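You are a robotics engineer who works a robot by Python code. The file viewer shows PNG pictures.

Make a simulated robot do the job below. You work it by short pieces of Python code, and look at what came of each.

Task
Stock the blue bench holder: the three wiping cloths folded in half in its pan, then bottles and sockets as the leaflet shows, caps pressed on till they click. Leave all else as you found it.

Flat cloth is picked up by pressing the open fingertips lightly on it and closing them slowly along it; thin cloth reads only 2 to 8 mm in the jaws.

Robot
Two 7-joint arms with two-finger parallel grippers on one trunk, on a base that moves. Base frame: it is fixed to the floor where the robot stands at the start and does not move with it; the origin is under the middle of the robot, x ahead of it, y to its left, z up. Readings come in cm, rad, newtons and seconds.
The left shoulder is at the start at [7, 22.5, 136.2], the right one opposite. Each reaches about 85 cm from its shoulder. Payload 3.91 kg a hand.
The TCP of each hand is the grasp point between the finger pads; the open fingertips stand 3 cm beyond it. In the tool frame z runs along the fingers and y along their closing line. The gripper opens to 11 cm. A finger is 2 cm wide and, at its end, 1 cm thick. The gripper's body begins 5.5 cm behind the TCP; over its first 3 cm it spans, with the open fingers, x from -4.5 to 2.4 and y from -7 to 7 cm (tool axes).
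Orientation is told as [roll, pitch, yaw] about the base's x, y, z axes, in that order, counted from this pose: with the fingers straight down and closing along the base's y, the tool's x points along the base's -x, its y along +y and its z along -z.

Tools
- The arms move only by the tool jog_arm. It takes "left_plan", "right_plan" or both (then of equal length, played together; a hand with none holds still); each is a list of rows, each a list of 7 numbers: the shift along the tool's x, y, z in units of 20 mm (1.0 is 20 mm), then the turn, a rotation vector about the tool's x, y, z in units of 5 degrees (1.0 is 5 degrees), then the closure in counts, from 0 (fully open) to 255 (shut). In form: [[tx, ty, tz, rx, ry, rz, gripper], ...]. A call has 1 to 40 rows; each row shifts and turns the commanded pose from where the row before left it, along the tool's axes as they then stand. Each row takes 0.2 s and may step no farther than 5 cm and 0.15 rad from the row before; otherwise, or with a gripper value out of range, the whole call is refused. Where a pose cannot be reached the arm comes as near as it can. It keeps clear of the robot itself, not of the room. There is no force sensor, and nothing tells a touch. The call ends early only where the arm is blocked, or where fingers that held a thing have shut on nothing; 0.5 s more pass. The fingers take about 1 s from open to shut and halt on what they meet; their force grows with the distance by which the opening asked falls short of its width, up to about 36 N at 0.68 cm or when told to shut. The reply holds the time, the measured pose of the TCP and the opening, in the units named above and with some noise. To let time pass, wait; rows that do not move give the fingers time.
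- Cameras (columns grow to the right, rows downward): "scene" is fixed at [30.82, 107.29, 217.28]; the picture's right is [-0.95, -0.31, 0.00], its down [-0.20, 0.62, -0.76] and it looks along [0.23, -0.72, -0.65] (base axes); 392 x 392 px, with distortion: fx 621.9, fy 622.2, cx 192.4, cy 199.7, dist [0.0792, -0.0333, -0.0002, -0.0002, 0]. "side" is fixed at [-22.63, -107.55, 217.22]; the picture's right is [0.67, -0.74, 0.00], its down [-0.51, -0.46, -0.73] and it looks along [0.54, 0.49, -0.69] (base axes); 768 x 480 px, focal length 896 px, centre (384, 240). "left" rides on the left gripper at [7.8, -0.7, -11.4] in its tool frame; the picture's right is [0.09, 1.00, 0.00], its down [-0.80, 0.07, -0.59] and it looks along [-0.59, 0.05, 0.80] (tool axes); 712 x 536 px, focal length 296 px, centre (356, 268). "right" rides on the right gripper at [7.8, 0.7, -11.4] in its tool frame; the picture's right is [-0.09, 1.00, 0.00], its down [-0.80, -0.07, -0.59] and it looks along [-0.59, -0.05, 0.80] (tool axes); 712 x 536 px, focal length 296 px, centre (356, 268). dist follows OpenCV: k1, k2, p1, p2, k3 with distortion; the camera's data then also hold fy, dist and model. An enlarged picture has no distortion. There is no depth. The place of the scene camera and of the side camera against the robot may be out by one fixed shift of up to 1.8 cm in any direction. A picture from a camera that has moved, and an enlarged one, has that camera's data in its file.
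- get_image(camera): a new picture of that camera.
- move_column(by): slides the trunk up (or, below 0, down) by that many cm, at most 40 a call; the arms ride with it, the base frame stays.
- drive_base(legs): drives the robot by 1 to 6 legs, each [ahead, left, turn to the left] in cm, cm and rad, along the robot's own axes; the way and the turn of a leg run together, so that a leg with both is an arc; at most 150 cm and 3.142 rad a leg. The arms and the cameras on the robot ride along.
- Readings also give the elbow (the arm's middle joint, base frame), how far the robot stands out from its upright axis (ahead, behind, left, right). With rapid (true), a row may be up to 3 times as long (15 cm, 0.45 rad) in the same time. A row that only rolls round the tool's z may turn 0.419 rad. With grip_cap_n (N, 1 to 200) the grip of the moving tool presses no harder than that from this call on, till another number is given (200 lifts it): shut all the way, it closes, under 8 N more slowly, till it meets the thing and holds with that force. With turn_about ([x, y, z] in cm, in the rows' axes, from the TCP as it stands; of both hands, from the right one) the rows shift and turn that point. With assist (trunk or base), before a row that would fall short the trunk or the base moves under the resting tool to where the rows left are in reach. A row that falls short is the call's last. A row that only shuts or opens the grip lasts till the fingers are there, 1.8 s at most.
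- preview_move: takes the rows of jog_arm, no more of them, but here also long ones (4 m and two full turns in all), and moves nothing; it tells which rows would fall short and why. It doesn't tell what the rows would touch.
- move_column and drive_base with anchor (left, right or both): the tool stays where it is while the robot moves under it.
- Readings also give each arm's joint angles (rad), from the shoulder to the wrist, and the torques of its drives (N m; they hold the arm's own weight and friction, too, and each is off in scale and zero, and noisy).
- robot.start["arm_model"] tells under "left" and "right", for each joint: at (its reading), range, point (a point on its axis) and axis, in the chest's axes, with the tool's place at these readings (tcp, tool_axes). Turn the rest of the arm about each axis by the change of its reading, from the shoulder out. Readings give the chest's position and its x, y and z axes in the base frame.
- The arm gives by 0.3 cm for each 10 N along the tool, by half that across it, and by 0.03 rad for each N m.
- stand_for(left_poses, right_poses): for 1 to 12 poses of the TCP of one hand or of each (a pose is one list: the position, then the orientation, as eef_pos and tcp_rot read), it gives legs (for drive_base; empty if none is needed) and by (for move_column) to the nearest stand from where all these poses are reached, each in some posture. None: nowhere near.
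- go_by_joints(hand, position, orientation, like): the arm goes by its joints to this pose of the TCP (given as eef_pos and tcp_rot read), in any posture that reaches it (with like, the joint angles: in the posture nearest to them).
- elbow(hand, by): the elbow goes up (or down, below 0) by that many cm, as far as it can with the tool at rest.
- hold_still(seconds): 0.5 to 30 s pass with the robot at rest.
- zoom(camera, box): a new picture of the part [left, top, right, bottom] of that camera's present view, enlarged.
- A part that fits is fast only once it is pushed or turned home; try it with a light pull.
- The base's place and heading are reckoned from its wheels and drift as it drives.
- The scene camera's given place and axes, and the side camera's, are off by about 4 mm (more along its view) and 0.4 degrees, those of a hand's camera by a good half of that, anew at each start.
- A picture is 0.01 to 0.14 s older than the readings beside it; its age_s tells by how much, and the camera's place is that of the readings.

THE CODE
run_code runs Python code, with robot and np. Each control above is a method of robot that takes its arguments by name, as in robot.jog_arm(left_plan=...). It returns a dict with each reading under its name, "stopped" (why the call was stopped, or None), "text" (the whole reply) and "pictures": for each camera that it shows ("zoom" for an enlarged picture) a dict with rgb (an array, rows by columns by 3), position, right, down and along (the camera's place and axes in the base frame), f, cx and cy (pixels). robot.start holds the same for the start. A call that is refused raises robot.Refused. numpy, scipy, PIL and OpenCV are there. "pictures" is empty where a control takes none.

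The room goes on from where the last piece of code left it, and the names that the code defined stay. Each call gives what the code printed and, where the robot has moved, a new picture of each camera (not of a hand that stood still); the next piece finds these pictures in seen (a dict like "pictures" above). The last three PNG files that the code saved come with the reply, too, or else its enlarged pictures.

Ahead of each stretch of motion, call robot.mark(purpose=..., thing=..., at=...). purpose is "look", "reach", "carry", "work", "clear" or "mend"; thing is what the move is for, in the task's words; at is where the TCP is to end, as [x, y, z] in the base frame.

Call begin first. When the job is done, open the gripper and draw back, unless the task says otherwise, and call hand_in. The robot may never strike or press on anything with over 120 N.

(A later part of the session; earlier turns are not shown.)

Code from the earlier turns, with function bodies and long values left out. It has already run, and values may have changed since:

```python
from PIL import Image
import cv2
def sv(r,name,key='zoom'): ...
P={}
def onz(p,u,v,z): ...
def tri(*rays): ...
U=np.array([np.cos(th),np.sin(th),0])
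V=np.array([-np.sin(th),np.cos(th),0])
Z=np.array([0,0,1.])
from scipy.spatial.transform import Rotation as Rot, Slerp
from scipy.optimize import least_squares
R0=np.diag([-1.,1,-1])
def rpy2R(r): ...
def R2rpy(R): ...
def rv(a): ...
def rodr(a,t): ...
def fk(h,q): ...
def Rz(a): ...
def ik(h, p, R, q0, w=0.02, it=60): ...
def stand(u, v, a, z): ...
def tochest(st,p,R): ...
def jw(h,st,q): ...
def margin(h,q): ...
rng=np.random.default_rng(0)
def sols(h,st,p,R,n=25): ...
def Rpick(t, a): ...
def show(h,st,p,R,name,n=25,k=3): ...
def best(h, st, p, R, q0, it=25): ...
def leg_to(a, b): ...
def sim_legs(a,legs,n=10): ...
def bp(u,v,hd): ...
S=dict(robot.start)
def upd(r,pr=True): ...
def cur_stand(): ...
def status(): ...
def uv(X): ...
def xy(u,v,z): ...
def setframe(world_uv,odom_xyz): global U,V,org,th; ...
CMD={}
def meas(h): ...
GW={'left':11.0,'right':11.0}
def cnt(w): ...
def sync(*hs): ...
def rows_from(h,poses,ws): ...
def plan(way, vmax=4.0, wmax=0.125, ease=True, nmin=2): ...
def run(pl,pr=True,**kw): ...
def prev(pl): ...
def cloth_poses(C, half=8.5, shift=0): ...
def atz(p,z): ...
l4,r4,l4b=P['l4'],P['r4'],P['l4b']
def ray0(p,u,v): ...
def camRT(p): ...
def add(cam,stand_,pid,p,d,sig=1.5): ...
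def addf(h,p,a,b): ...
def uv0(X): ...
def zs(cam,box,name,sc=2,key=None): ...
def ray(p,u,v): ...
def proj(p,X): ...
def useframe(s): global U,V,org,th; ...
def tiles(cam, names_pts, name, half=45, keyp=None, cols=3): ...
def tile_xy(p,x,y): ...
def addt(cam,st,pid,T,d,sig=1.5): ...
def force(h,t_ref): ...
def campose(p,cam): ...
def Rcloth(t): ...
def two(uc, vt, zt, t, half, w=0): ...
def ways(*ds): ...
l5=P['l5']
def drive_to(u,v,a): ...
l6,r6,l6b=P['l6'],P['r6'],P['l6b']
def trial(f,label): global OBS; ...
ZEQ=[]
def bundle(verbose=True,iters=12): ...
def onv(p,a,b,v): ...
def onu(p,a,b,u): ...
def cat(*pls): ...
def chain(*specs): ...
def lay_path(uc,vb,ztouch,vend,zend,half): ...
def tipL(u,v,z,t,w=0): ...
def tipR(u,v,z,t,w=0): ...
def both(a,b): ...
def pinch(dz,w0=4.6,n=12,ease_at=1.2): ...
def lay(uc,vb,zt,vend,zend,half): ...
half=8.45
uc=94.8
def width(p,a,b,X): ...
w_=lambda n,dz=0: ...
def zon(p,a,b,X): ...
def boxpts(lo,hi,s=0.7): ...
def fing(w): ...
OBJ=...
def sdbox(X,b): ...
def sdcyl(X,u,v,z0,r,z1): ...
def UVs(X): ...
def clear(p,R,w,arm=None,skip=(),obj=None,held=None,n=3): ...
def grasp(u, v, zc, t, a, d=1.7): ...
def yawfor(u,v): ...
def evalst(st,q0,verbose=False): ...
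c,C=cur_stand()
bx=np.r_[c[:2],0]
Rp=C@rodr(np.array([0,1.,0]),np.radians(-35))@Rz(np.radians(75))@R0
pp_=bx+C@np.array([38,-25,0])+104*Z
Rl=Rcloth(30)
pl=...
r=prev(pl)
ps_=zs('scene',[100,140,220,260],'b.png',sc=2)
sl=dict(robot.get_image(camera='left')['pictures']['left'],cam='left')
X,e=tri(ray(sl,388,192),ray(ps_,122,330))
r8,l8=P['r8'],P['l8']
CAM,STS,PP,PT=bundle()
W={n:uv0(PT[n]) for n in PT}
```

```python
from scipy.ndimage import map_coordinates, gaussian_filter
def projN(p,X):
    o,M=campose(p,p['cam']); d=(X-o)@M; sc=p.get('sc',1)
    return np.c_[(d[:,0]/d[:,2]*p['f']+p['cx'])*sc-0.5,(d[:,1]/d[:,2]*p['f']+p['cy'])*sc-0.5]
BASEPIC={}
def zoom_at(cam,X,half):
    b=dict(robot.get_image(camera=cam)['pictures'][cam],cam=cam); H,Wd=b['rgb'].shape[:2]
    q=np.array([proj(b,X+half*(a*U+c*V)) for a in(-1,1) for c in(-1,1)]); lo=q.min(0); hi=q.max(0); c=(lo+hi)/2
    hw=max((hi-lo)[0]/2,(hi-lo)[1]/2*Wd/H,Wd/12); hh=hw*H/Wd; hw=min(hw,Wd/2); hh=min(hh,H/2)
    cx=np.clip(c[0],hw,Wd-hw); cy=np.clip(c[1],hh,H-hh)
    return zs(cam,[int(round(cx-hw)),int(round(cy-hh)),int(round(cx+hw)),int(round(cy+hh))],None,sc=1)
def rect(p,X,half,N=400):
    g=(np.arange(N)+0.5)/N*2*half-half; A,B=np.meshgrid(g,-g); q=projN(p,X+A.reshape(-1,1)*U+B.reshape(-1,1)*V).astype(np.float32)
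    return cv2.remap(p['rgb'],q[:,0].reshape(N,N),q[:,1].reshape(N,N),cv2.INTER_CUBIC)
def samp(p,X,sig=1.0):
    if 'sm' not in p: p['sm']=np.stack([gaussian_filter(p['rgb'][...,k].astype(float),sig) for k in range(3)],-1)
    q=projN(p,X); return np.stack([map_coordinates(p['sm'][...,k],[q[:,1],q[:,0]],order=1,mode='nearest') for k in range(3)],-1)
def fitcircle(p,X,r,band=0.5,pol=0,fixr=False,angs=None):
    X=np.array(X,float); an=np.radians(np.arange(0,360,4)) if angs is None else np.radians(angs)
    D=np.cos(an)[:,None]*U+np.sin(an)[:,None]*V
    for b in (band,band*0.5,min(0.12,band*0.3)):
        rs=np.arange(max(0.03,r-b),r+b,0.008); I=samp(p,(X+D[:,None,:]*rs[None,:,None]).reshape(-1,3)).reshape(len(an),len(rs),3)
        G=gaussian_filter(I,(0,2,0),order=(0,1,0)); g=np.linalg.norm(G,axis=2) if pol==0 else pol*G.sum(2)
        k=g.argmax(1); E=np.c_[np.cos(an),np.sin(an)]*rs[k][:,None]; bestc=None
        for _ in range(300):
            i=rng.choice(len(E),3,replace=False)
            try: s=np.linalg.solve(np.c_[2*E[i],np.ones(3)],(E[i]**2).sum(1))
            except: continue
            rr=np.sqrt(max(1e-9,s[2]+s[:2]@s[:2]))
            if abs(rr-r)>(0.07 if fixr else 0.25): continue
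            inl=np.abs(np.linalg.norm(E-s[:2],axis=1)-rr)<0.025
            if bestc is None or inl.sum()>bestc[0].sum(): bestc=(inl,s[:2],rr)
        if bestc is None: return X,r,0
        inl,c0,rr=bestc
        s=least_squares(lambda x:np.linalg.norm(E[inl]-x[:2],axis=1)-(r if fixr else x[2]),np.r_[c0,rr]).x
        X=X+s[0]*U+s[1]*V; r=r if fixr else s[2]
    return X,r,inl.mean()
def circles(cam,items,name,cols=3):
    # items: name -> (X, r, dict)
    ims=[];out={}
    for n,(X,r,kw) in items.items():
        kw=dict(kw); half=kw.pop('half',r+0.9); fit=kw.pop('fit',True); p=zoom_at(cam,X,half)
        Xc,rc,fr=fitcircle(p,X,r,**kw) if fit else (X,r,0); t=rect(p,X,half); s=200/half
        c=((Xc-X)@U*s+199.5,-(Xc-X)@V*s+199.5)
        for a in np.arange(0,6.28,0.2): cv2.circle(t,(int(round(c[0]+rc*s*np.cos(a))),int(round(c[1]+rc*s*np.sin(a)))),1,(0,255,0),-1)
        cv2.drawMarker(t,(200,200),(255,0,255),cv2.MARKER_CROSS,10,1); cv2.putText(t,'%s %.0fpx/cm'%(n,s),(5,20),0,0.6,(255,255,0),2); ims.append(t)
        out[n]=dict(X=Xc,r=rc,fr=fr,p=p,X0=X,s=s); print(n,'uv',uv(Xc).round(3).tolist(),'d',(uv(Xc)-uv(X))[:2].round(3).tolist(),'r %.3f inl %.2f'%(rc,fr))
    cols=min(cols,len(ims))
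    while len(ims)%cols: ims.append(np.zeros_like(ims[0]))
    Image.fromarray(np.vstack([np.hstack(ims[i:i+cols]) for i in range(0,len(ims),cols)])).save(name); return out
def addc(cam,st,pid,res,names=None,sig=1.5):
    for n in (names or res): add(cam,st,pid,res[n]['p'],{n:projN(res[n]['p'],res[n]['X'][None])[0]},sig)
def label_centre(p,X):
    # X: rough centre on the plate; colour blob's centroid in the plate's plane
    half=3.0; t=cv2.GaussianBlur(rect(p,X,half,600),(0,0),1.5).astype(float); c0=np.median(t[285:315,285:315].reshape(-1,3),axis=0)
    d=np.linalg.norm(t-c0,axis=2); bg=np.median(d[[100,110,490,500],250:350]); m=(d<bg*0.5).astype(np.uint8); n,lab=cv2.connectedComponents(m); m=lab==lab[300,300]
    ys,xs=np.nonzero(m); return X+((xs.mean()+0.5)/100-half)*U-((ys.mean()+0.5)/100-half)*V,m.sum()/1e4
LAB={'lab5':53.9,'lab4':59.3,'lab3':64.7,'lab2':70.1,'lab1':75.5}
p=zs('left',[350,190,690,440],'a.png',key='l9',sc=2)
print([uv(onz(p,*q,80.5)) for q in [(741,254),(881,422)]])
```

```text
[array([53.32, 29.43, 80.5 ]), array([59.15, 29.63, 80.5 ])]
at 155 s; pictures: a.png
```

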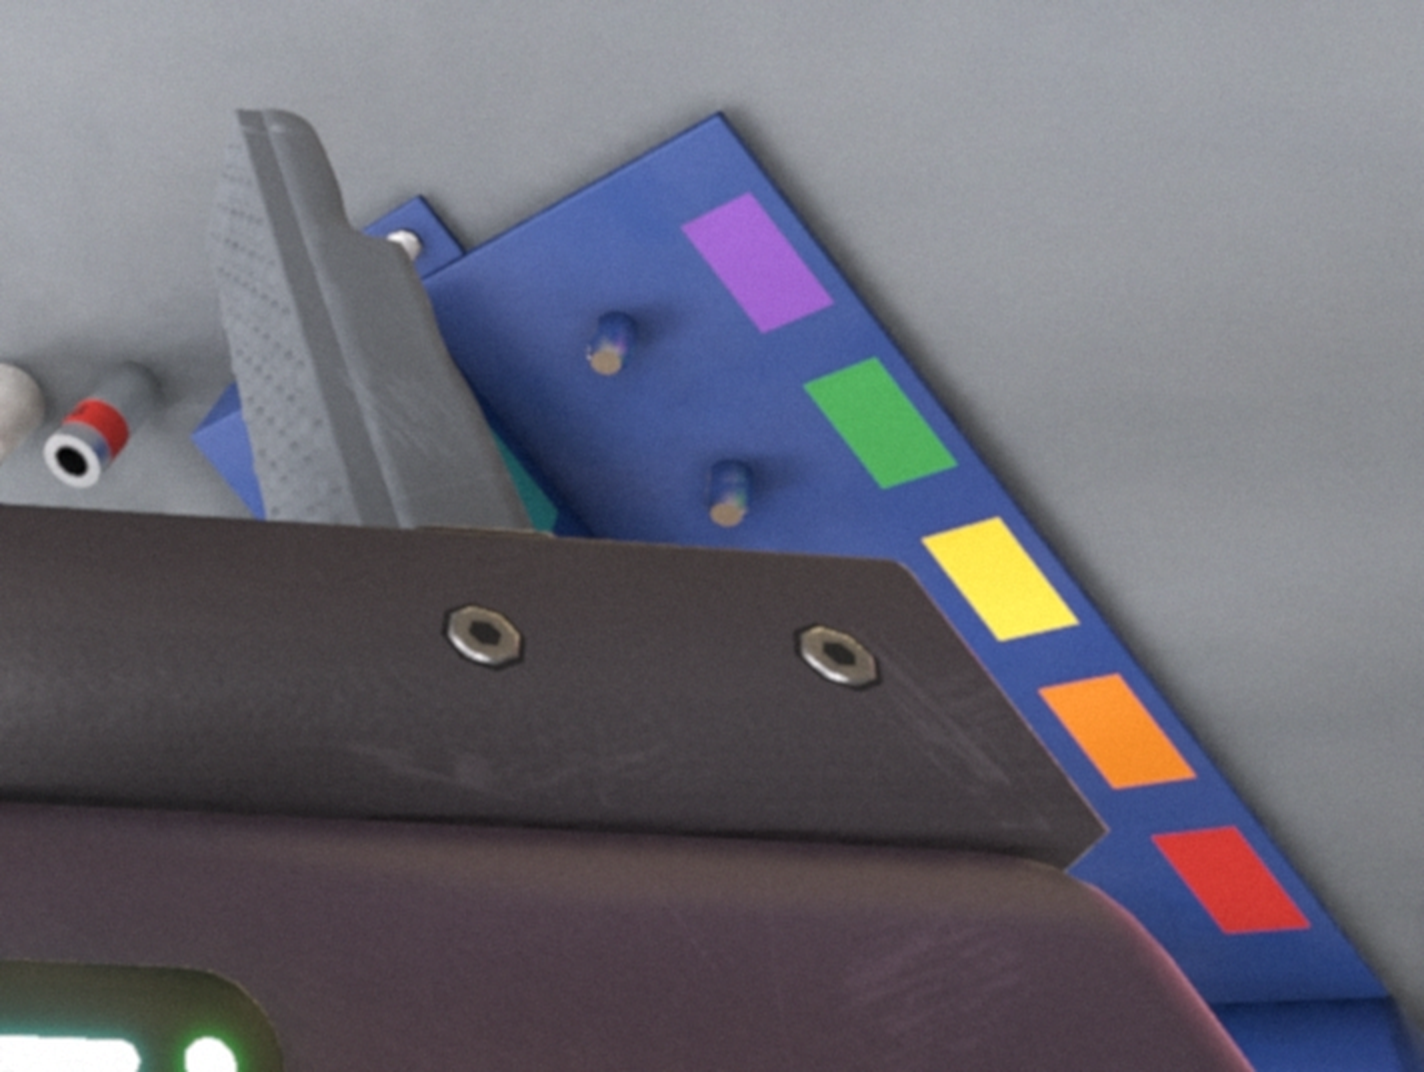

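```python
l9=P['l9']
add('left',3,'L9',l9,{'redsock':(72,459),'peg5':(606,360),'peg4':(727,512),'blockBR':(192,436),'tab1':(418,197),'plateFR':(719,114)},2)
STS[3]=STS[2].copy(); CAM,STS,PP,PT=bundle(False)
def addlabels(p,st,pid,names,pr=True):
    p1=dict(p,sc=1); p1.pop('sm',None); useframe(STS[st])
    for n in names:
        X0=xy(*uv0(PT[n])) if n in PT else xy(LAB[n],29.5,80.5)
        X,a=label_centre(p1,X0); X,a=label_centre(p1,X)
        if pr: print(pid,n,uv(X),round(a,2))
        if 5.5<a<7.4: add(p['cam'],st,pid,p1,{n:projN(p1,X[None])[0]},1.0)
L5=['lab5','lab4','lab3','lab2','lab1']
addlabels(l9,3,'L9',L5); addlabels(r8,2,'R8',L5); addlabels(r6,2,'R3b',['lab3','lab2']); addlabels(l4b,1,'L2',L5[:3]); addlabels(l5,1,'L4',L5[:3])
ZEQ.append(tuple(L5))
CAM,STS,PP,PT=bundle(); W={n:uv0(PT[n]) for n in PT}; useframe(STS[3]); print([W[n] for n in L5]); status()
```

```text
L9 lab5 [53.96 29.45 80.5 ] 6.73
L9 lab4 [59.41 29.43 80.5 ] 6.5
L9 lab3 [64.86 29.41 80.5 ] 6.8
L9 lab2 [70.3 29.4 80.5] 6.55
L9 lab1 [75.75 29.38 80.5 ] 6.57
R8 lab5 [53.89 29.3  80.5 ] 6.87
R8 lab4 [59.32 29.29 80.5 ] 6.55
R8 lab3 [64.75 29.28 80.5 ] 6.77
R8 lab2 [70.19 29.26 80.5 ] 6.59
R8 lab1 [75.62 29.25 80.5 ] 6.45
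R3b lab3 [64.71 29.34 80.5 ] 6.7
R3b lab2 [70.15 29.33 80.5 ] 6.66
L2 lab5 [53.9 29.4 80.5] 6.91
L2 lab4 [59.35 29.4  80.5 ] 6.6
L2 lab3 [64.79 29.38 80.5 ] 6.89
L4 lab5 [53.91 29.37 80.5 ] 6.98
L4 lab4 [59.39 29.35 80.5 ] 6.56
L4 lab3 [64.81 29.35 80.5 ] 6.96
it 3 rms 0.43 fing [-0.33  0.47 -0.48 -0.36  0.79  0.13] pp max 0.074
left [ 0.06 -0.16  0.36] [-0.32 -0.1   0.06]
right [-0.02  0.2   0.12] [ 0.1  -0.04 -0.02]
scene [-1.12 -0.9  -1.53] [-0.35  0.02 -0.11]
side [ 0.49 -1.08  0.09] [ 0.18 -0.15  0.05]
{0: ([0.0, 0.0], 0.0), 1: ([2.11, -0.85], 1.34), 2: ([2.31, -1.46], 1.49), 3: ([2.18, -1.25], 1.52)}
[array([53.85, 29.52, 80.73]), array([59.26, 29.51, 80.73]), array([64.66, 29.5 , 80.73]), array([70.06, 29.49, 80.74]), array([75.46, 29.47, 80.74])]
t 155.4 base uv [64.62 88.4 ] hd -131.1 chest z 131.28
left uv [ 41.59  30.54 103.93] rpy [-0.522, -0.004, -1.494] w 5.07 elb [ 68.  62. 103.] q [ 0.3  -0.1   0.04  1.83  0.16 -1.62  1.17]
right uv [ 20.71  76.02 103.88] rpy [-0.59, -0.145, -1.504] w 5.01 elb [ 35. 110. 105.] q [-0.23  0.51 -0.4   2.51  1.41 -1.58 -2.08]
at 155 s; pictures: none, as the robot has not moved
```

```python
def check(pl,skip=(),held=None,q0=None,obj=None,verbose=True,step=1):
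    st=cur_stand(); q=np.array(q0 if q0 is not None else S['left_joint angles']); res=[]; mm=9
    for i,((p,R),w) in enumerate(zip(*pl['left'])):
        q,m=best('left',st,p,R,q,it=2); mm=min(mm,m)
        if i%step==0 or i==len(pl['left'][1])-1: res+=[(c[0],i,c[1],c[2]) for c in clear(p,R,w,jw('left',st,q),skip=skip,held=held,obj=obj,n=4)]
    res.sort(); seen_=set(); out=[]
    for r_ in res:
        if r_[2:] not in seen_: seen_.add(r_[2:]); out.append(r_)
    if verbose: print('rows',len(pl['left'][1]),'min margin %.2f'%mm,'q end',q,'closest',out[:5])
    return out[0][0]
def L(p,R,w): return {'left':(np.array(p,float),R,w)}
for n,k in {'wb':'wtip','tb':'tealtip','rb':'redtip','tc':'tcap','rc':'rcap','wc':'wcap','rs':'redsock','os':'orange','ys':'yellow','gs':'green','ps':'purple'}.items(): OBJ[n][:2]=W[k][:2]
robot.mark(purpose='reach',thing='white bottle',at=xy(47,12,93).tolist())
upd(robot.move_column(by=-12)); sync(); status()
pg,Rg=grasp(*OBJ['wb'][:2],85.7,38,-12); ppre=pg-8*Rg[:,2]
p0,Rs=CMD['left']
# roll: camera passes beneath/behind, then to the left, then on top
def rolled(R,a): return R@Rz(a)
tot=Rot.from_matrix(Rs.T@Rg).as_rotvec(); print(tot)
way=[]
for f in (0.25,0.5,0.75):
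    zax=Rs[:,2]*(1-f)+Rg[:,2]*f; zax/=np.linalg.norm(zax); sw=Rot.align_vectors([zax],[Rs[:,2]])[0].as_matrix()
    way.append((f,sw))
swg=Rot.align_vectors([Rg[:,2]],[Rs[:,2]])[0].as_matrix(); roll=Rot.from_matrix((swg@Rs).T@Rg).as_rotvec()[2]; print('roll',roll)
a7=fk('left',S['left_joint angles'])[3][6]@fk('left',S['left_joint angles'])[1][:,2]; print('j7 sign',a7)
if roll*a7>0: roll-=2*np.pi*np.sign(roll)
print('roll',roll)
ws=[L(p0+(ppre-p0)*f**1.5+2.5*np.sin(np.pi*f)*Z,sw@Rs@Rz(roll*f),5.0) for f,sw in way]+[L(ppre,Rg,5.0)]
pl=plan(ways(*ws),vmax=3,wmax=0.14); check(pl); r=prev(pl)
```

```text
t 157.5 base uv [64.63 88.41] hd -131.1 chest z 119.33
left uv [41.6  30.52 91.95] rpy [-0.522, -0.004, -1.494] w 5.07 elb [68. 62. 91.] q [ 0.3  -0.1   0.03  1.83  0.17 -1.62  1.16]
right uv [20.78 76.01 91.94] rpy [-0.59, -0.145, -1.504] w 5.01 elb [ 35. 110.  93.] q [-0.23  0.51 -0.4   2.52  1.41 -1.58 -2.08]
[ 0.45 -0.23 -2.14]
roll -2.1774186212179254
j7 sign -0.999999999999801
roll 4.105766685961661
rows 32 min margin 0.31 q end [ 0.92  0.64 -0.54  1.16 -0.99 -1.06 -1.43] closest [(2.22, 31, 'j5', 'shelf'), (3.22, 31, 'fore', 'shelf'), (4.24, 31, 'fing', 'wb'), (4.85, 31, 'j5', 'leaflet'), (5.33, 28, 'fing', 'rs')]
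every row is in reach
at 157 s; pictures: scene, right, left, side
```

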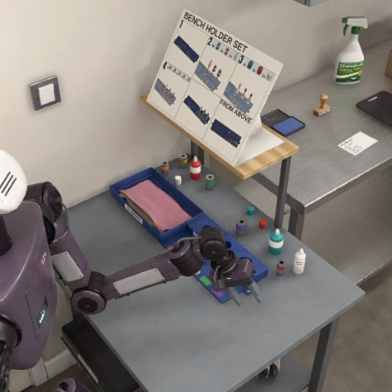

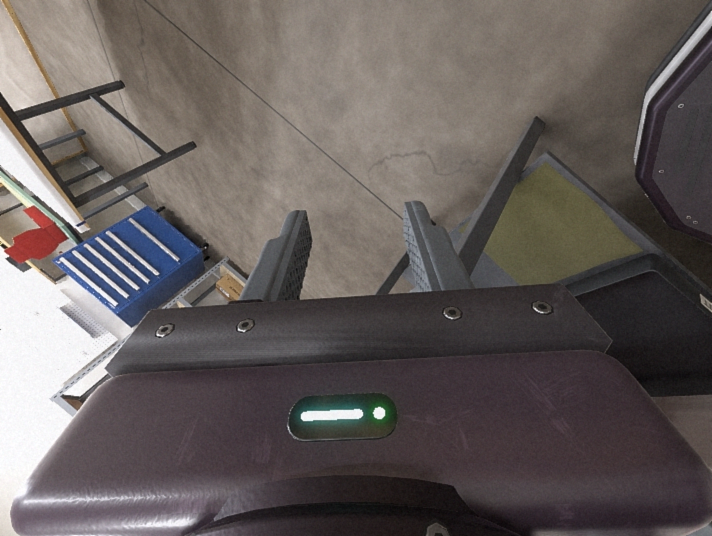

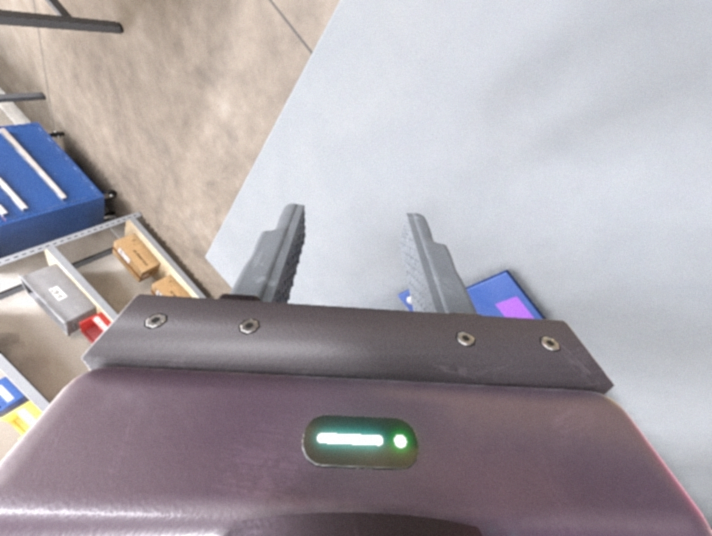

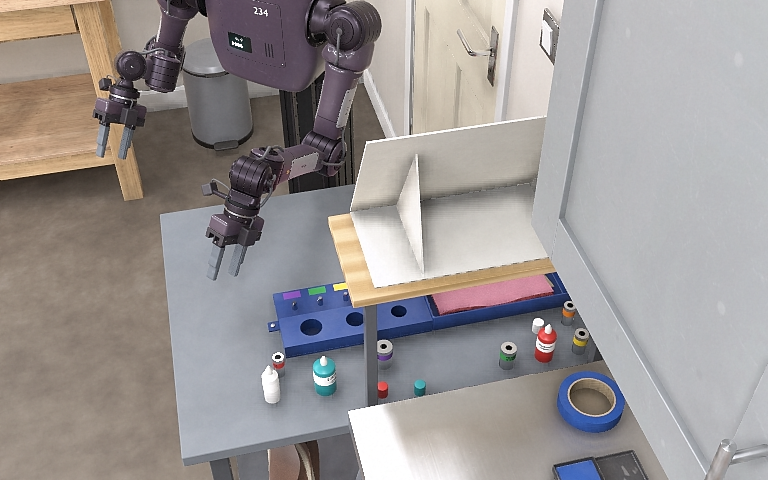

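```python
pg,Rg=grasp(*OBJ['wb'][:2],85.7,38,-20); ppre=pg-8.5*Rg[:,2]
st=cur_stand(); qe,m=best('left',st,ppre,Rg,[0.8,0.35,-0.1,1.1,-0.36,-1.1,-2.59],it=3); print(qe,m)
qs=np.array(S['left_joint angles']); c,C=st
for f in np.linspace(0,1,9):
    q=qs+(qe-qs)*f; P_,R_,_,_=fk('left',q); p=c+C@(P_+[0.4,0,0]); print(uv(p),clear(p,C@R_,5,jw('left',st,q),n=2))
```

```text
[ 0.62  0.33  0.05  1.33 -0.42 -1.3  -2.48] 0.5199648526950718
[41.96 30.63 92.11] [(5.39, 'elb', 'table'), (6.39, 'upper', 'table')]
[42.11 28.06 92.01] [(5.72, 'elb', 'table'), (6.72, 'upper', 'table')]
[42.42 25.48 92.  ] [(6.18, 'elb', 'table'), (7.18, 'upper', 'table')]
[42.89 22.89 92.09] [(6.77, 'elb', 'table'), (7.77, 'upper', 'table')]
[43.54 20.31 92.26] [(7.47, 'elb', 'table'), (7.82, 'fing', 'table')]
[44.39 17.77 92.52] [(6.3, 'fing', 'block'), (7.93, 'fing', 'table')]
[45.45 15.28 92.86] [(5.28, 'fing', 'rs'), (5.76, 'fing', 'block')]
[46.72 12.87 93.27] [(4.48, 'fing', 'rs'), (5.9, 'fing', 'wb')]
[48.21 10.56 93.74] [(4.66, 'fing', 'wb'), (5.1, 'j6', 'shelf')]
at 157 s; pictures: none, as the robot has not moved
```

```python
robot.mark(purpose='reach',thing='white bottle',at=ppre.tolist())
r=upd(robot.go_by_joints(hand='left',position=ppre.tolist(),orientation=R2rpy(Rg).tolist(),like=qe.tolist())); sync('left'); GW['left']=5.0; status()
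p=zs('left',[180,0,520,300],'a.png',key='l10',sc=2)
```

```text
t 162.7 base uv [64.63 88.41] hd -131.1 chest z 119.25
left uv [48.25 10.58 93.71] rpy [0.003, 0.66, 0.66] w 5.07 elb [73. 48. 97.] q [ 0.61  0.33  0.07  1.35 -0.44 -1.32 -2.48]
right uv [20.81 75.94 91.91] rpy [-0.59, -0.143, -1.504] w 5.01 elb [ 35. 110.  93.] q [-0.23  0.52 -0.4   2.52  1.41 -1.58 -2.07]
at 163 s; pictures: scene, left, side, a.png
```

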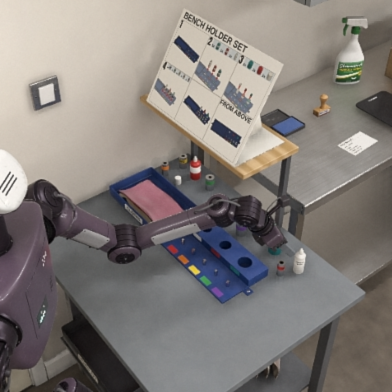

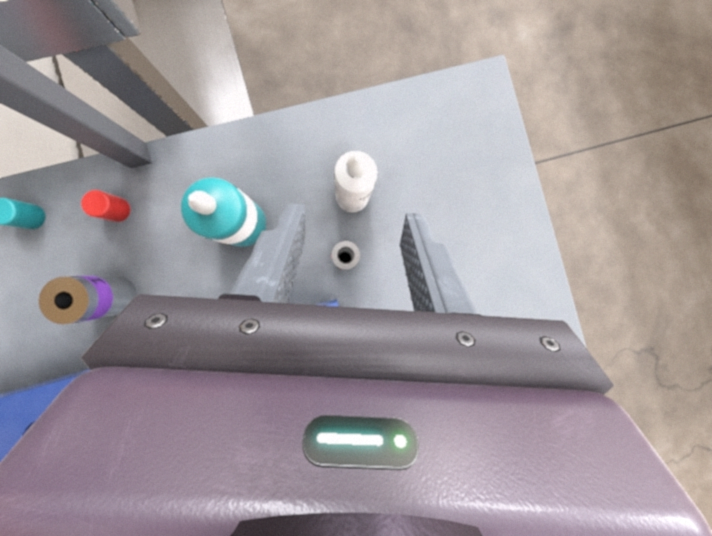

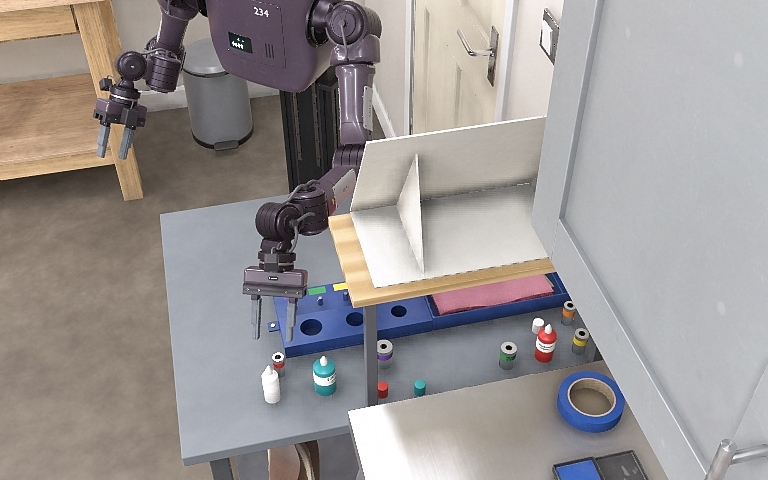

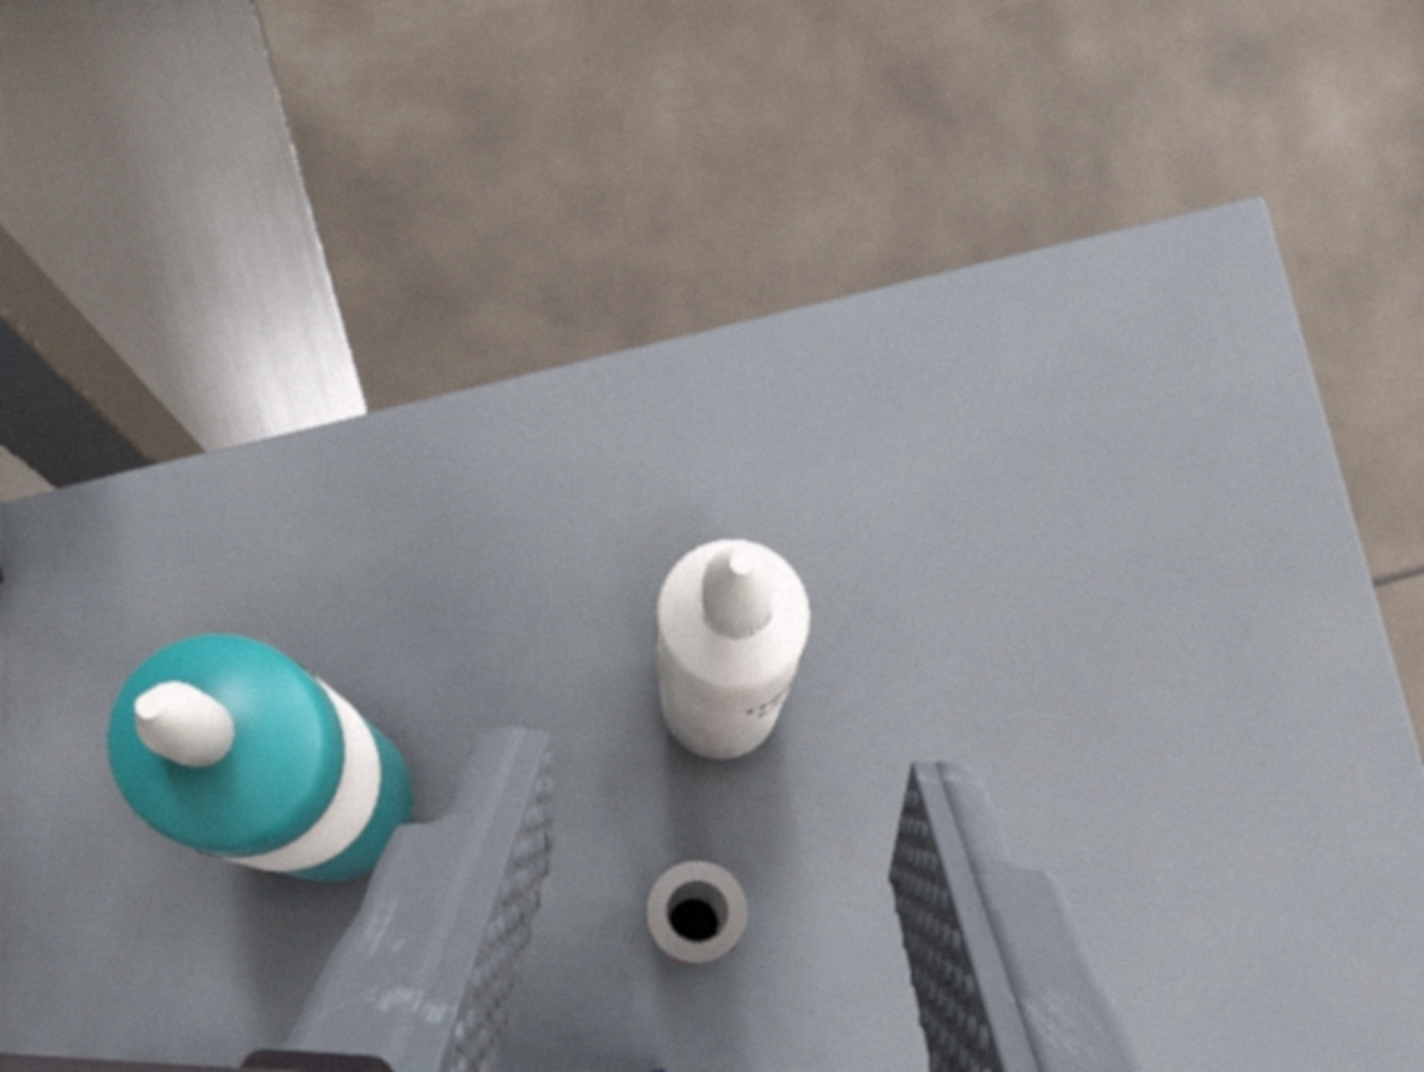

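```python
l10=P['l10']
print(uv(onz(l10,739,565,W['wtip'][2])),W['wtip'],uv(onz(l10,147,708,W['tealtip'][2])),W['tealtip'])
res=circles('left',{'redsock':(xy(*W['redsock']),1.02,dict(band=0.25)),'purple':(xy(*W['purple']),0.6,dict(band=0.3,pol=1,half=2.2)),'rcap':(xy(*W['rcap']),1.05,dict(band=0.3)),
 'wtip':(xy(*W['wtip']),0.2,dict(fit=False,half=1.0)),'tealtip':(xy(*W['tealtip']),0.2,dict(fit=False,half=1.0)),'wb':(xy(*W['wtip'][:2],86.5),1.5,dict(band=0.3,pol=-1))},'a.png')
```

```text
[46.13  4.63 89.22] [46.06  4.66 89.22] [56.29  4.45 89.21] [56.24  4.46 89.21]
redsock uv [48.283, 9.931, 85.016] d [0.041, -0.059] r 1.053 inl 0.99
purple uv [68.433, 7.637, 85.048] d [0.025, -0.085] r 0.654 inl 1.00
rcap uv [66.412, 0.401, 82.428] d [0.033, -0.005] r 1.068 inl 0.82
wtip uv [46.06, 4.662, 89.224] d [0.0, 0.0] r 0.200 inl 0.00
tealtip uv [56.245, 4.457, 89.212] d [0.0, 0.0] r 0.200 inl 0.00
wb uv [46.045, 4.555, 86.5] d [-0.016, -0.106] r 1.477 inl 0.82
at 163 s; pictures: a.png
```

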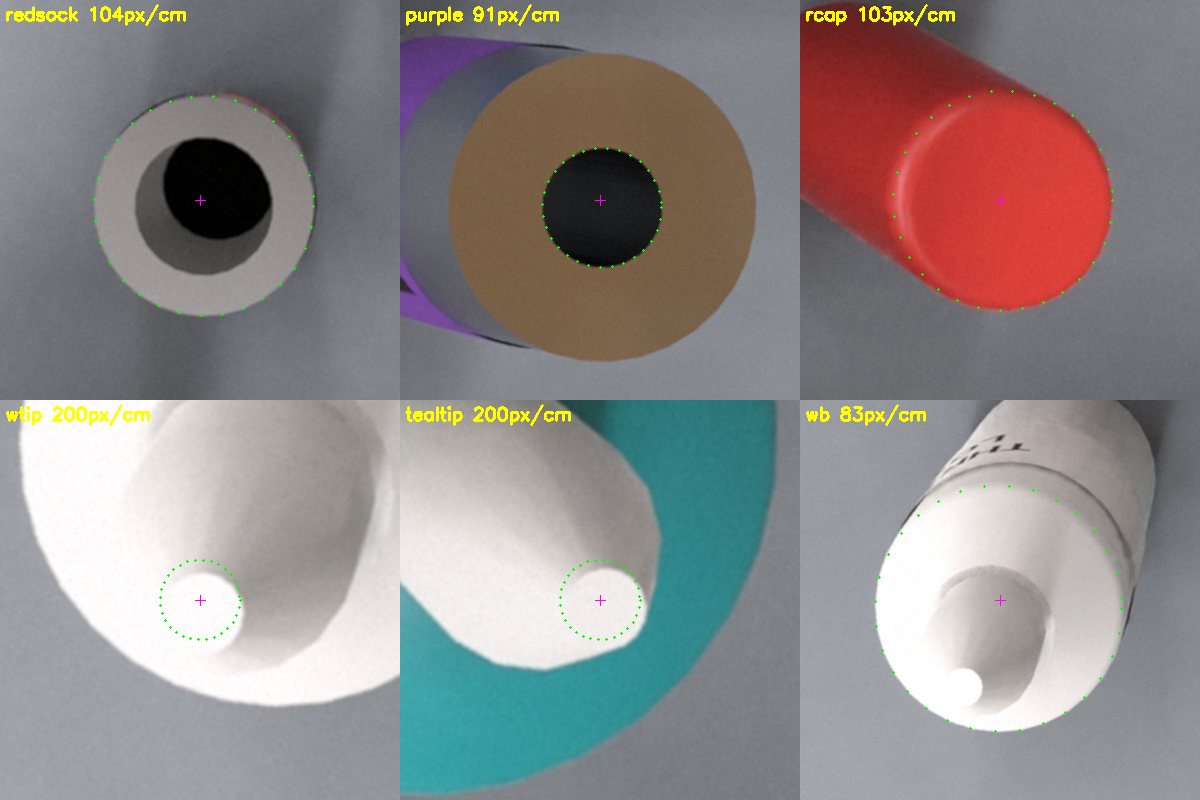

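```python
def addm(st,pid,res,n,du,dv,sig=2):
    X=res[n]['X0']+du*U+dv*V; add('left',st,pid,res[n]['p'],{n:projN(res[n]['p'],X[None])[0]},sig); return X
addc('left',3,'L10',res,['redsock','purple']); Xw=addm(3,'L10',res,'wtip',0.02,-0.06); addm(3,'L10',res,'tealtip',0.03,-0.04)
print(uv(Xw))
def campose_tool(h='left'):
    # steady tool pose from the camera's (noise-free) pose
    p=robot.get_image(camera=h)['pictures'][h]; o,M=camRT(p); R=M@MC[h][1].T; return o-R@MC[h][0],R
MC={}
acc=[(p['tool'],camRT(p)) for p in P.values() if p.get('cam')=='left' and 'tool' in p]+[(meas('left'),camRT(seen['left']))]
offs=np.array([t[1].T@(c[0]-t[0]) for t,c in acc]); print(offs.round(3))
MC['left']=(np.median(offs,axis=0),Rot.from_matrix([t[1].T@c[1] for t,c in acc]).mean().as_matrix()); print(MC['left'])
print(uv(campose_tool()[0]),uv(meas('left')[0]))
pg,Rg=grasp(*uv(Xw)[:2],85.25,38,-20)
pl=plan(ways(L(pg,Rg,4.8)),vmax=2.0); check(pl,skip=('wb',))
robot.mark(purpose='reach',thing='white bottle',at=pg.tolist()); run(pl)
tp=campose_tool(); print('cam-based err',uv(tp[0])-uv(pg))
res=circles('left',{'wtip':(Xw,0.2,dict(fit=False,half=1.0)),'wb':(atz(Xw,86.3),1.5,dict(band=0.3,pol=-1))},'a.png')
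```

```text
[46.08  4.6  89.22]
[[  7.76  -0.65 -11.47]
 [  7.79  -0.67 -11.46]
 [  7.79  -0.67 -11.46]
 [  7.74  -0.67 -11.49]
 [  7.74  -0.66 -11.49]
 [  7.8   -0.69 -11.49]
 [  7.76  -0.67 -11.48]
 [  7.76  -0.67 -11.48]]
(array([  7.76,  -0.67, -11.48]), array([[ 0.09, -0.8 , -0.59],
       [ 1.  ,  0.07,  0.05],
       [-0.  , -0.59,  0.8 ]]))
[48.25 10.58 93.71] [48.25 10.58 93.71]
rows 7 min margin 0.49 q end [ 0.76  0.37 -0.13  0.92 -0.3  -1.01 -2.51] closest [(3.29, 6, 'body', 'tb'), (3.45, 4, 'fing', 'tb'), (3.56, 6, 'fing', 'rs'), (3.61, 6, 'fing', 'table'), (5.15, 0, 'j6', 'shelf')]
left 7 rows; uv [46.43  5.56 86.62] err [-0.01 -0.03  0.03] rot err [-0.27  0.06 -0.25] w 4.76 elb [ 72.  46. 100.]
["left joints allow a turn about the tool's z of: [2.443, -6.283]"]
cam-based err [ 0.02 -0.03  0.01]
wtip uv [46.08, 4.602, 89.224] d [0.0, 0.0] r 0.200 inl 0.00
wb uv [46.039, 4.483, 86.3] d [-0.042, -0.118] r 1.505 inl 0.76
at 165 s; pictures: scene, left, side, a.png
```

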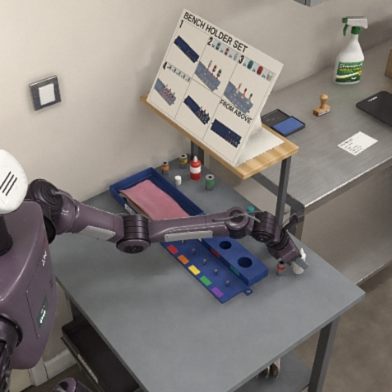

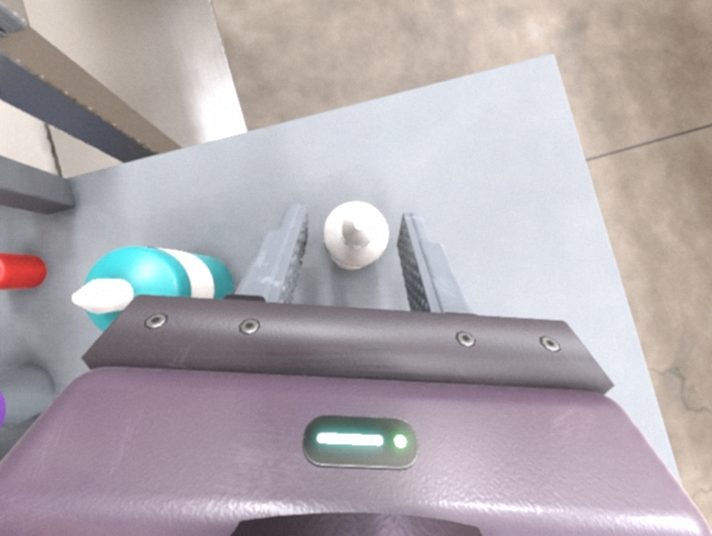

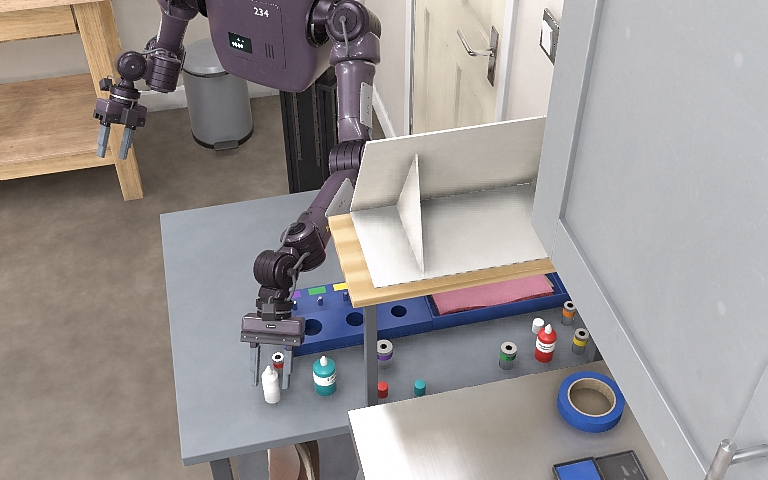

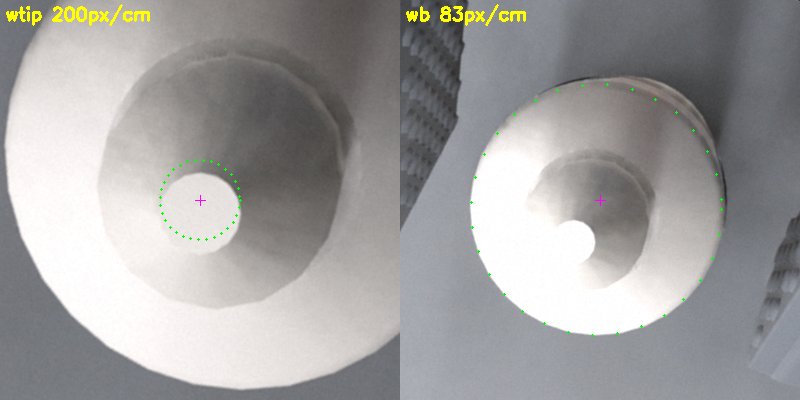

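```python
X1=addm(3,'L11',res,'wtip',0.0,-0.06)
robot.mark(purpose='carry',thing='white bottle',at=pg.tolist())
run({'left':([CMD['left']],[0])},grip_cap_n=16)
res=circles('left',{'wtip':(X1,0.2,dict(band=0.1,half=1.0)),'wb':(atz(X1,86.3),1.5,dict(band=0.3,pol=-1))},'a.png')
```

```text
left 1 rows; uv [46.41  5.51 86.68] err [-0.03 -0.07  0.09] rot err [-0.07 -0.14 -0.34] w 2.88 elb [ 72.  46. 100.]
["left joints allow a turn about the tool's z of: [2.443, -6.283]"]
wtip uv [46.091, 4.437, 89.224] d [0.011, -0.105] r 0.202 inl 1.00
wb uv [46.049, 4.389, 86.3] d [-0.031, -0.153] r 1.490 inl 0.80
at 166 s; pictures: scene, left, side, a.png
```

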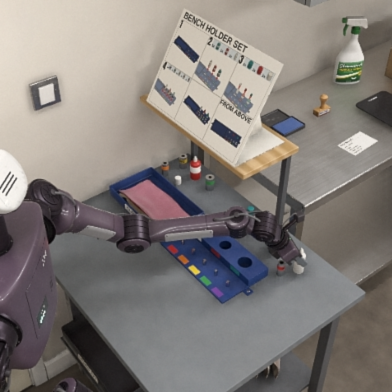

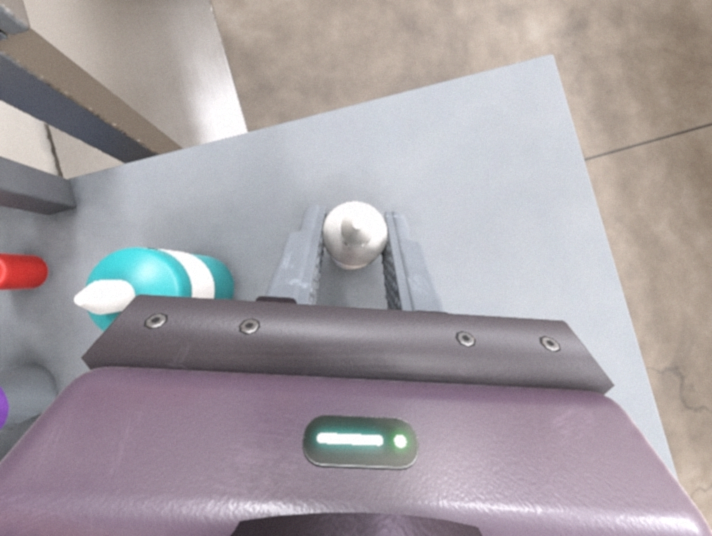

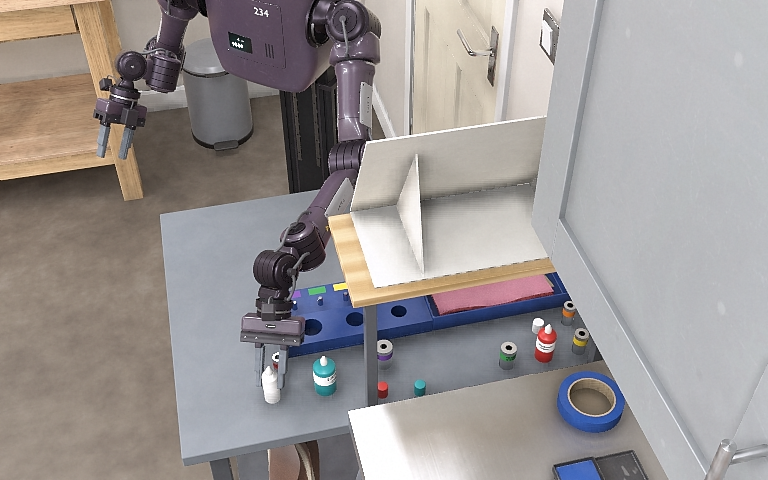

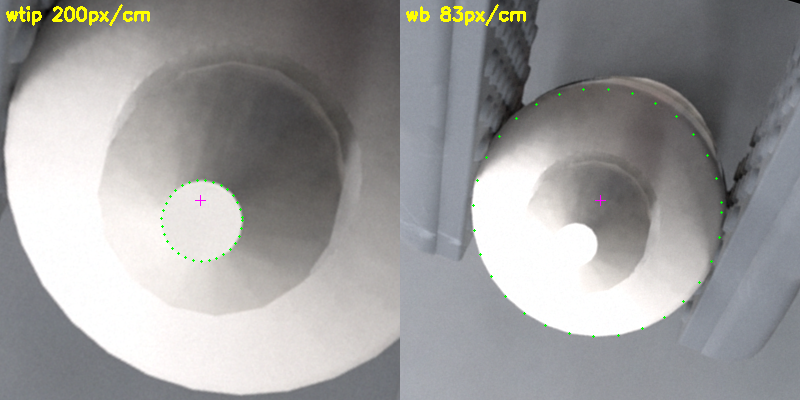

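```python
def inhand(bottom,top):
    p,R=campose_tool(); ax=(top-bottom)/np.linalg.norm(top-bottom); return R.T@(bottom-p),R.T@ax
def place_pose(H,Xb,t,a):
    R=Rpick(t,a); R=Rot.align_vectors([Z],[R@H[1]])[0].as_matrix()@R; return np.array(Xb)-R@H[0],R
H=inhand(atz(X1-0.04*V,80.0),res['wtip']['X']); print(H, np.degrees(np.arccos((Rg@H[1])[2])))
o_wb=OBJ.pop('wb')
def PP_(u,v,z,t,a,w=0): return L(*place_pose(H,xy(u,v,z),t,a),w)
pl=plan(ways(L(CMD['left'][0]+4.0*Z,Rg,0),PP_(47,9,86.0,38,-18),PP_(54,19,85.6,38,-12),PP_(70.3,21.2,85.0,38,-5)),vmax=3.0,wmax=0.08)
check(pl,held=(H[0],1.5,6.3),skip=(('held','table'),)); r=prev(pl)
if 'every row' in r['text']:
    robot.mark(purpose='carry',thing='white bottle',at=place_pose(H,xy(73.9,17.25,80.5),38,-5)[0].tolist()); run(pl); status()
    res=circles('left',{'holeW':(xy(*W['holeW']),1.6,dict(band=0.3,pol=1)),'holeR':(xy(*W['holeR']),1.9,dict(band=0.3,pol=1)),'holeT':(xy(*W['holeT']),2.2,dict(band=0.3,pol=1)),'tip':(campose_tool()[0]+campose_tool()[1]@(H[0]+9.224*H[1]),0.2,dict(band=0.12,half=1))},'a.png',cols=2)
```

```text
(array([-3.27,  0.  ,  5.92]), array([ 0.62, -0.01, -0.78])) 0.5236358552371563
rows 15 min margin 0.43 q end [ 0.01  0.11  0.62  2.08 -0.55 -1.46 -2.55] closest [(0.96, 4, 'held', 'rs'), (1.6, 14, 'held', 'block'), (3.58, 14, 'elb', 'table'), (3.88, 0, 'fing', 'rs'), (4.14, 0, 'body', 'tb')]
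every row is in reach
left 15 rows; uv [70.42 22.23 91.66] err [ 0.07 -0.07 -0.01] rot err [-0.31  0.08 -0.3 ] w 2.88 elb [79. 64. 90.]
["left joints allow a turn about the tool's z of: [1.222, -6.283]"]
t 169.7 base uv [64.63 88.41] hd -131.1 chest z 119.24
left uv [70.42 22.23 91.66] rpy [-0.012, 0.674, 0.904] w 2.88 elb [79. 64. 90.] q [ 0.02  0.1   0.65  2.08 -0.59 -1.45 -2.54]
right uv [20.82 75.94 91.91] rpy [-0.59, -0.143, -1.504] w 5.01 elb [ 35. 110.  93.] q [-0.22  0.51 -0.4   2.51  1.4  -1.59 -2.07]
holeW uv [74.012, 17.098, 83.392] d [0.077, -0.153] r 1.619 inl 0.86
holeR uv [64.988, 17.128, 83.393] d [0.085, -0.126] r 1.927 inl 1.00
holeT uv [55.954, 17.152, 83.392] d [0.06, -0.123] r 2.224 inl 1.00
tip uv [70.393, 21.152, 94.227] d [-0.001, -0.007] r 0.200 inl 1.00
at 170 s; pictures: scene, left, side, a.png
```

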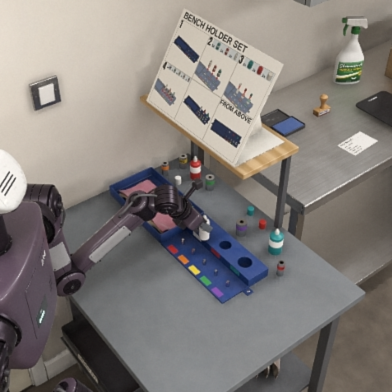

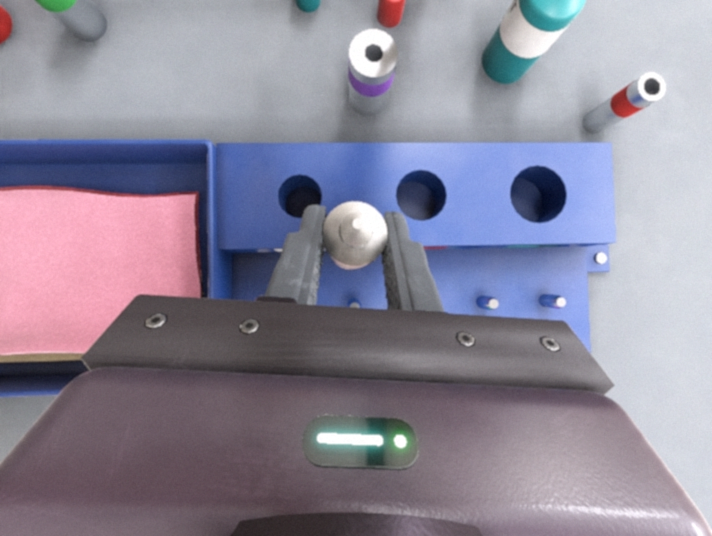

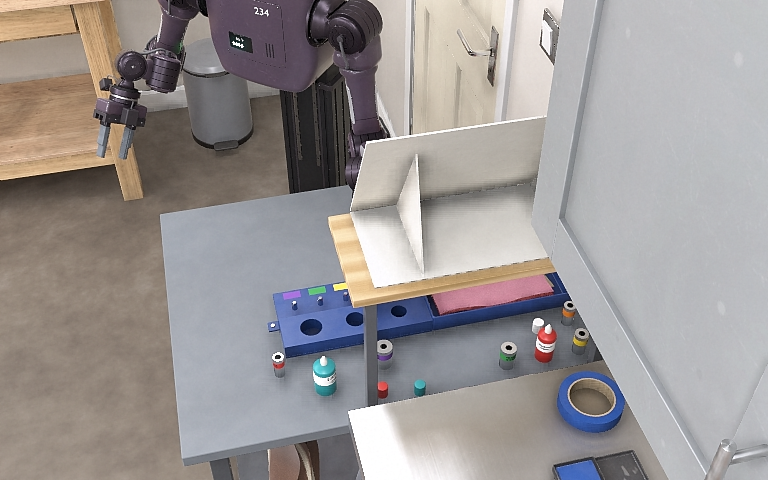

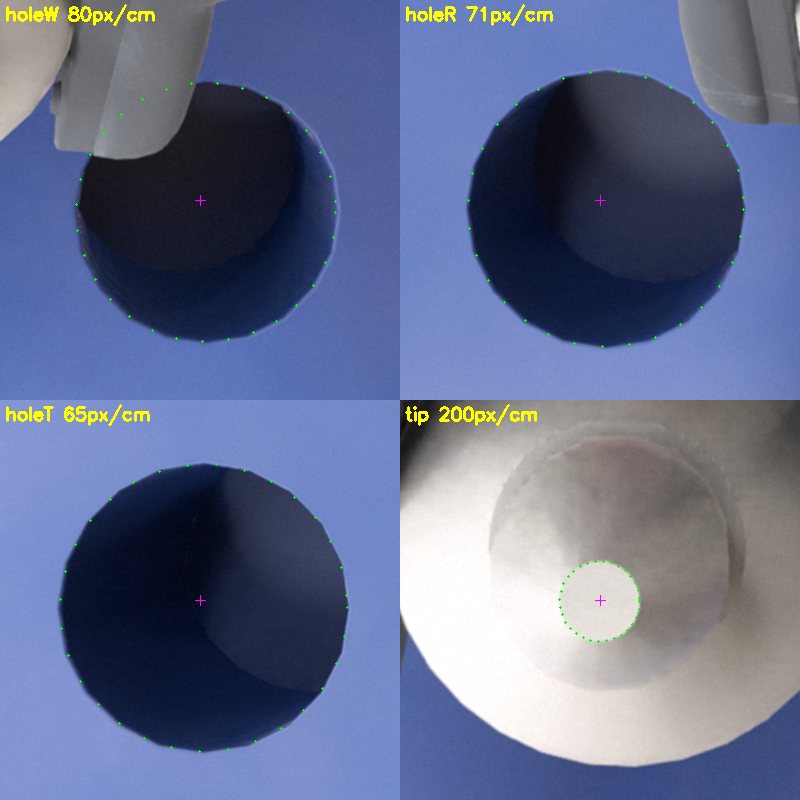

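```python
res2=circles('left',{'purple':(xy(*W['purple']),0.65,dict(band=0.25,pol=1)),'redsock':(xy(*W['redsock']),0.65,dict(band=0.25,pol=1)),'peg5':(xy(*W['peg5']),0.35,dict(band=0.2,half=1)),'peg4':(xy(*W['peg4']),0.35,dict(band=0.2,half=1)),'screw':(xy(*W['screw']),0.45,dict(band=0.2,half=1))},'b.png')
HOLE={k:res['hole'+k]['X'] for k in 'WRT'}; addc('left',3,'L12',res,['holeW','holeR','holeT'],1.0); addc('left',3,'L12',res2,['purple','redsock'],1.0)
def rebase():
    # take the arm's steady pose as the commanded one (free air only)
    CMD['left']=campose_tool()
def held_err(H,X):
    p,R=campose_tool(); b=p+R@H[0]; return uv(b)-uv(X),np.degrees(np.array([(R@H[1])@U,(R@H[1])@V]))
def insert(H,Xt,t,a,z1,z2,w=0):
    rebase(); u,v=uv(Xt)[:2]
    b=uv(CMD['left'][0]+CMD['left'][1]@H[0])
    run(plan(ways(PP_(u+(b[0]-u)*0.15,v+(b[1]-v)*0.15,(b[2]+z1)/2+0.2,t,a),PP_(u,v,z1,t,a)),vmax=1.8),pr=False)
    e=held_err(H,atz(Xt,z1)); print('above',e); rebase()
    run(plan(ways(PP_(u,v,z1-0.15,t,a),PP_(u,v,z2,t,a)),vmax=0.45,ease=False),pr=False); print('in',held_err(H,atz(Xt,z2)))
insert(H,HOLE['W'],38,-5,84.0,82.9)
```

```text
purple uv [68.502, 7.552, 85.048] d [0.094, -0.17] r 0.654 inl 1.00
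redsock uv [48.231, 9.803, 85.016] d [-0.012, -0.186] r 0.654 inl 1.00
peg5 uv [53.887, 25.491, 82.528] d [0.002, -0.127] r 0.362 inl 1.00
peg4 uv [59.312, 25.472, 82.534] d [0.036, -0.15] r 0.362 inl 1.00
screw uv [48.747, 21.992, 80.692] d [-0.006, -0.155] r 0.454 inl 1.00
["left joints allow a turn about the tool's z of: [1.92, -6.283]"]
above (array([-0.  , -0.02, -0.01]), array([-0.04,  0.02]))
["left joints allow a turn about the tool's z of: [1.92, -5.061]"]
in (array([ 0.  , -0.05, -0.01]), array([-0.01,  0.05]))
at 172 s; pictures: scene, left, side, b.png
```

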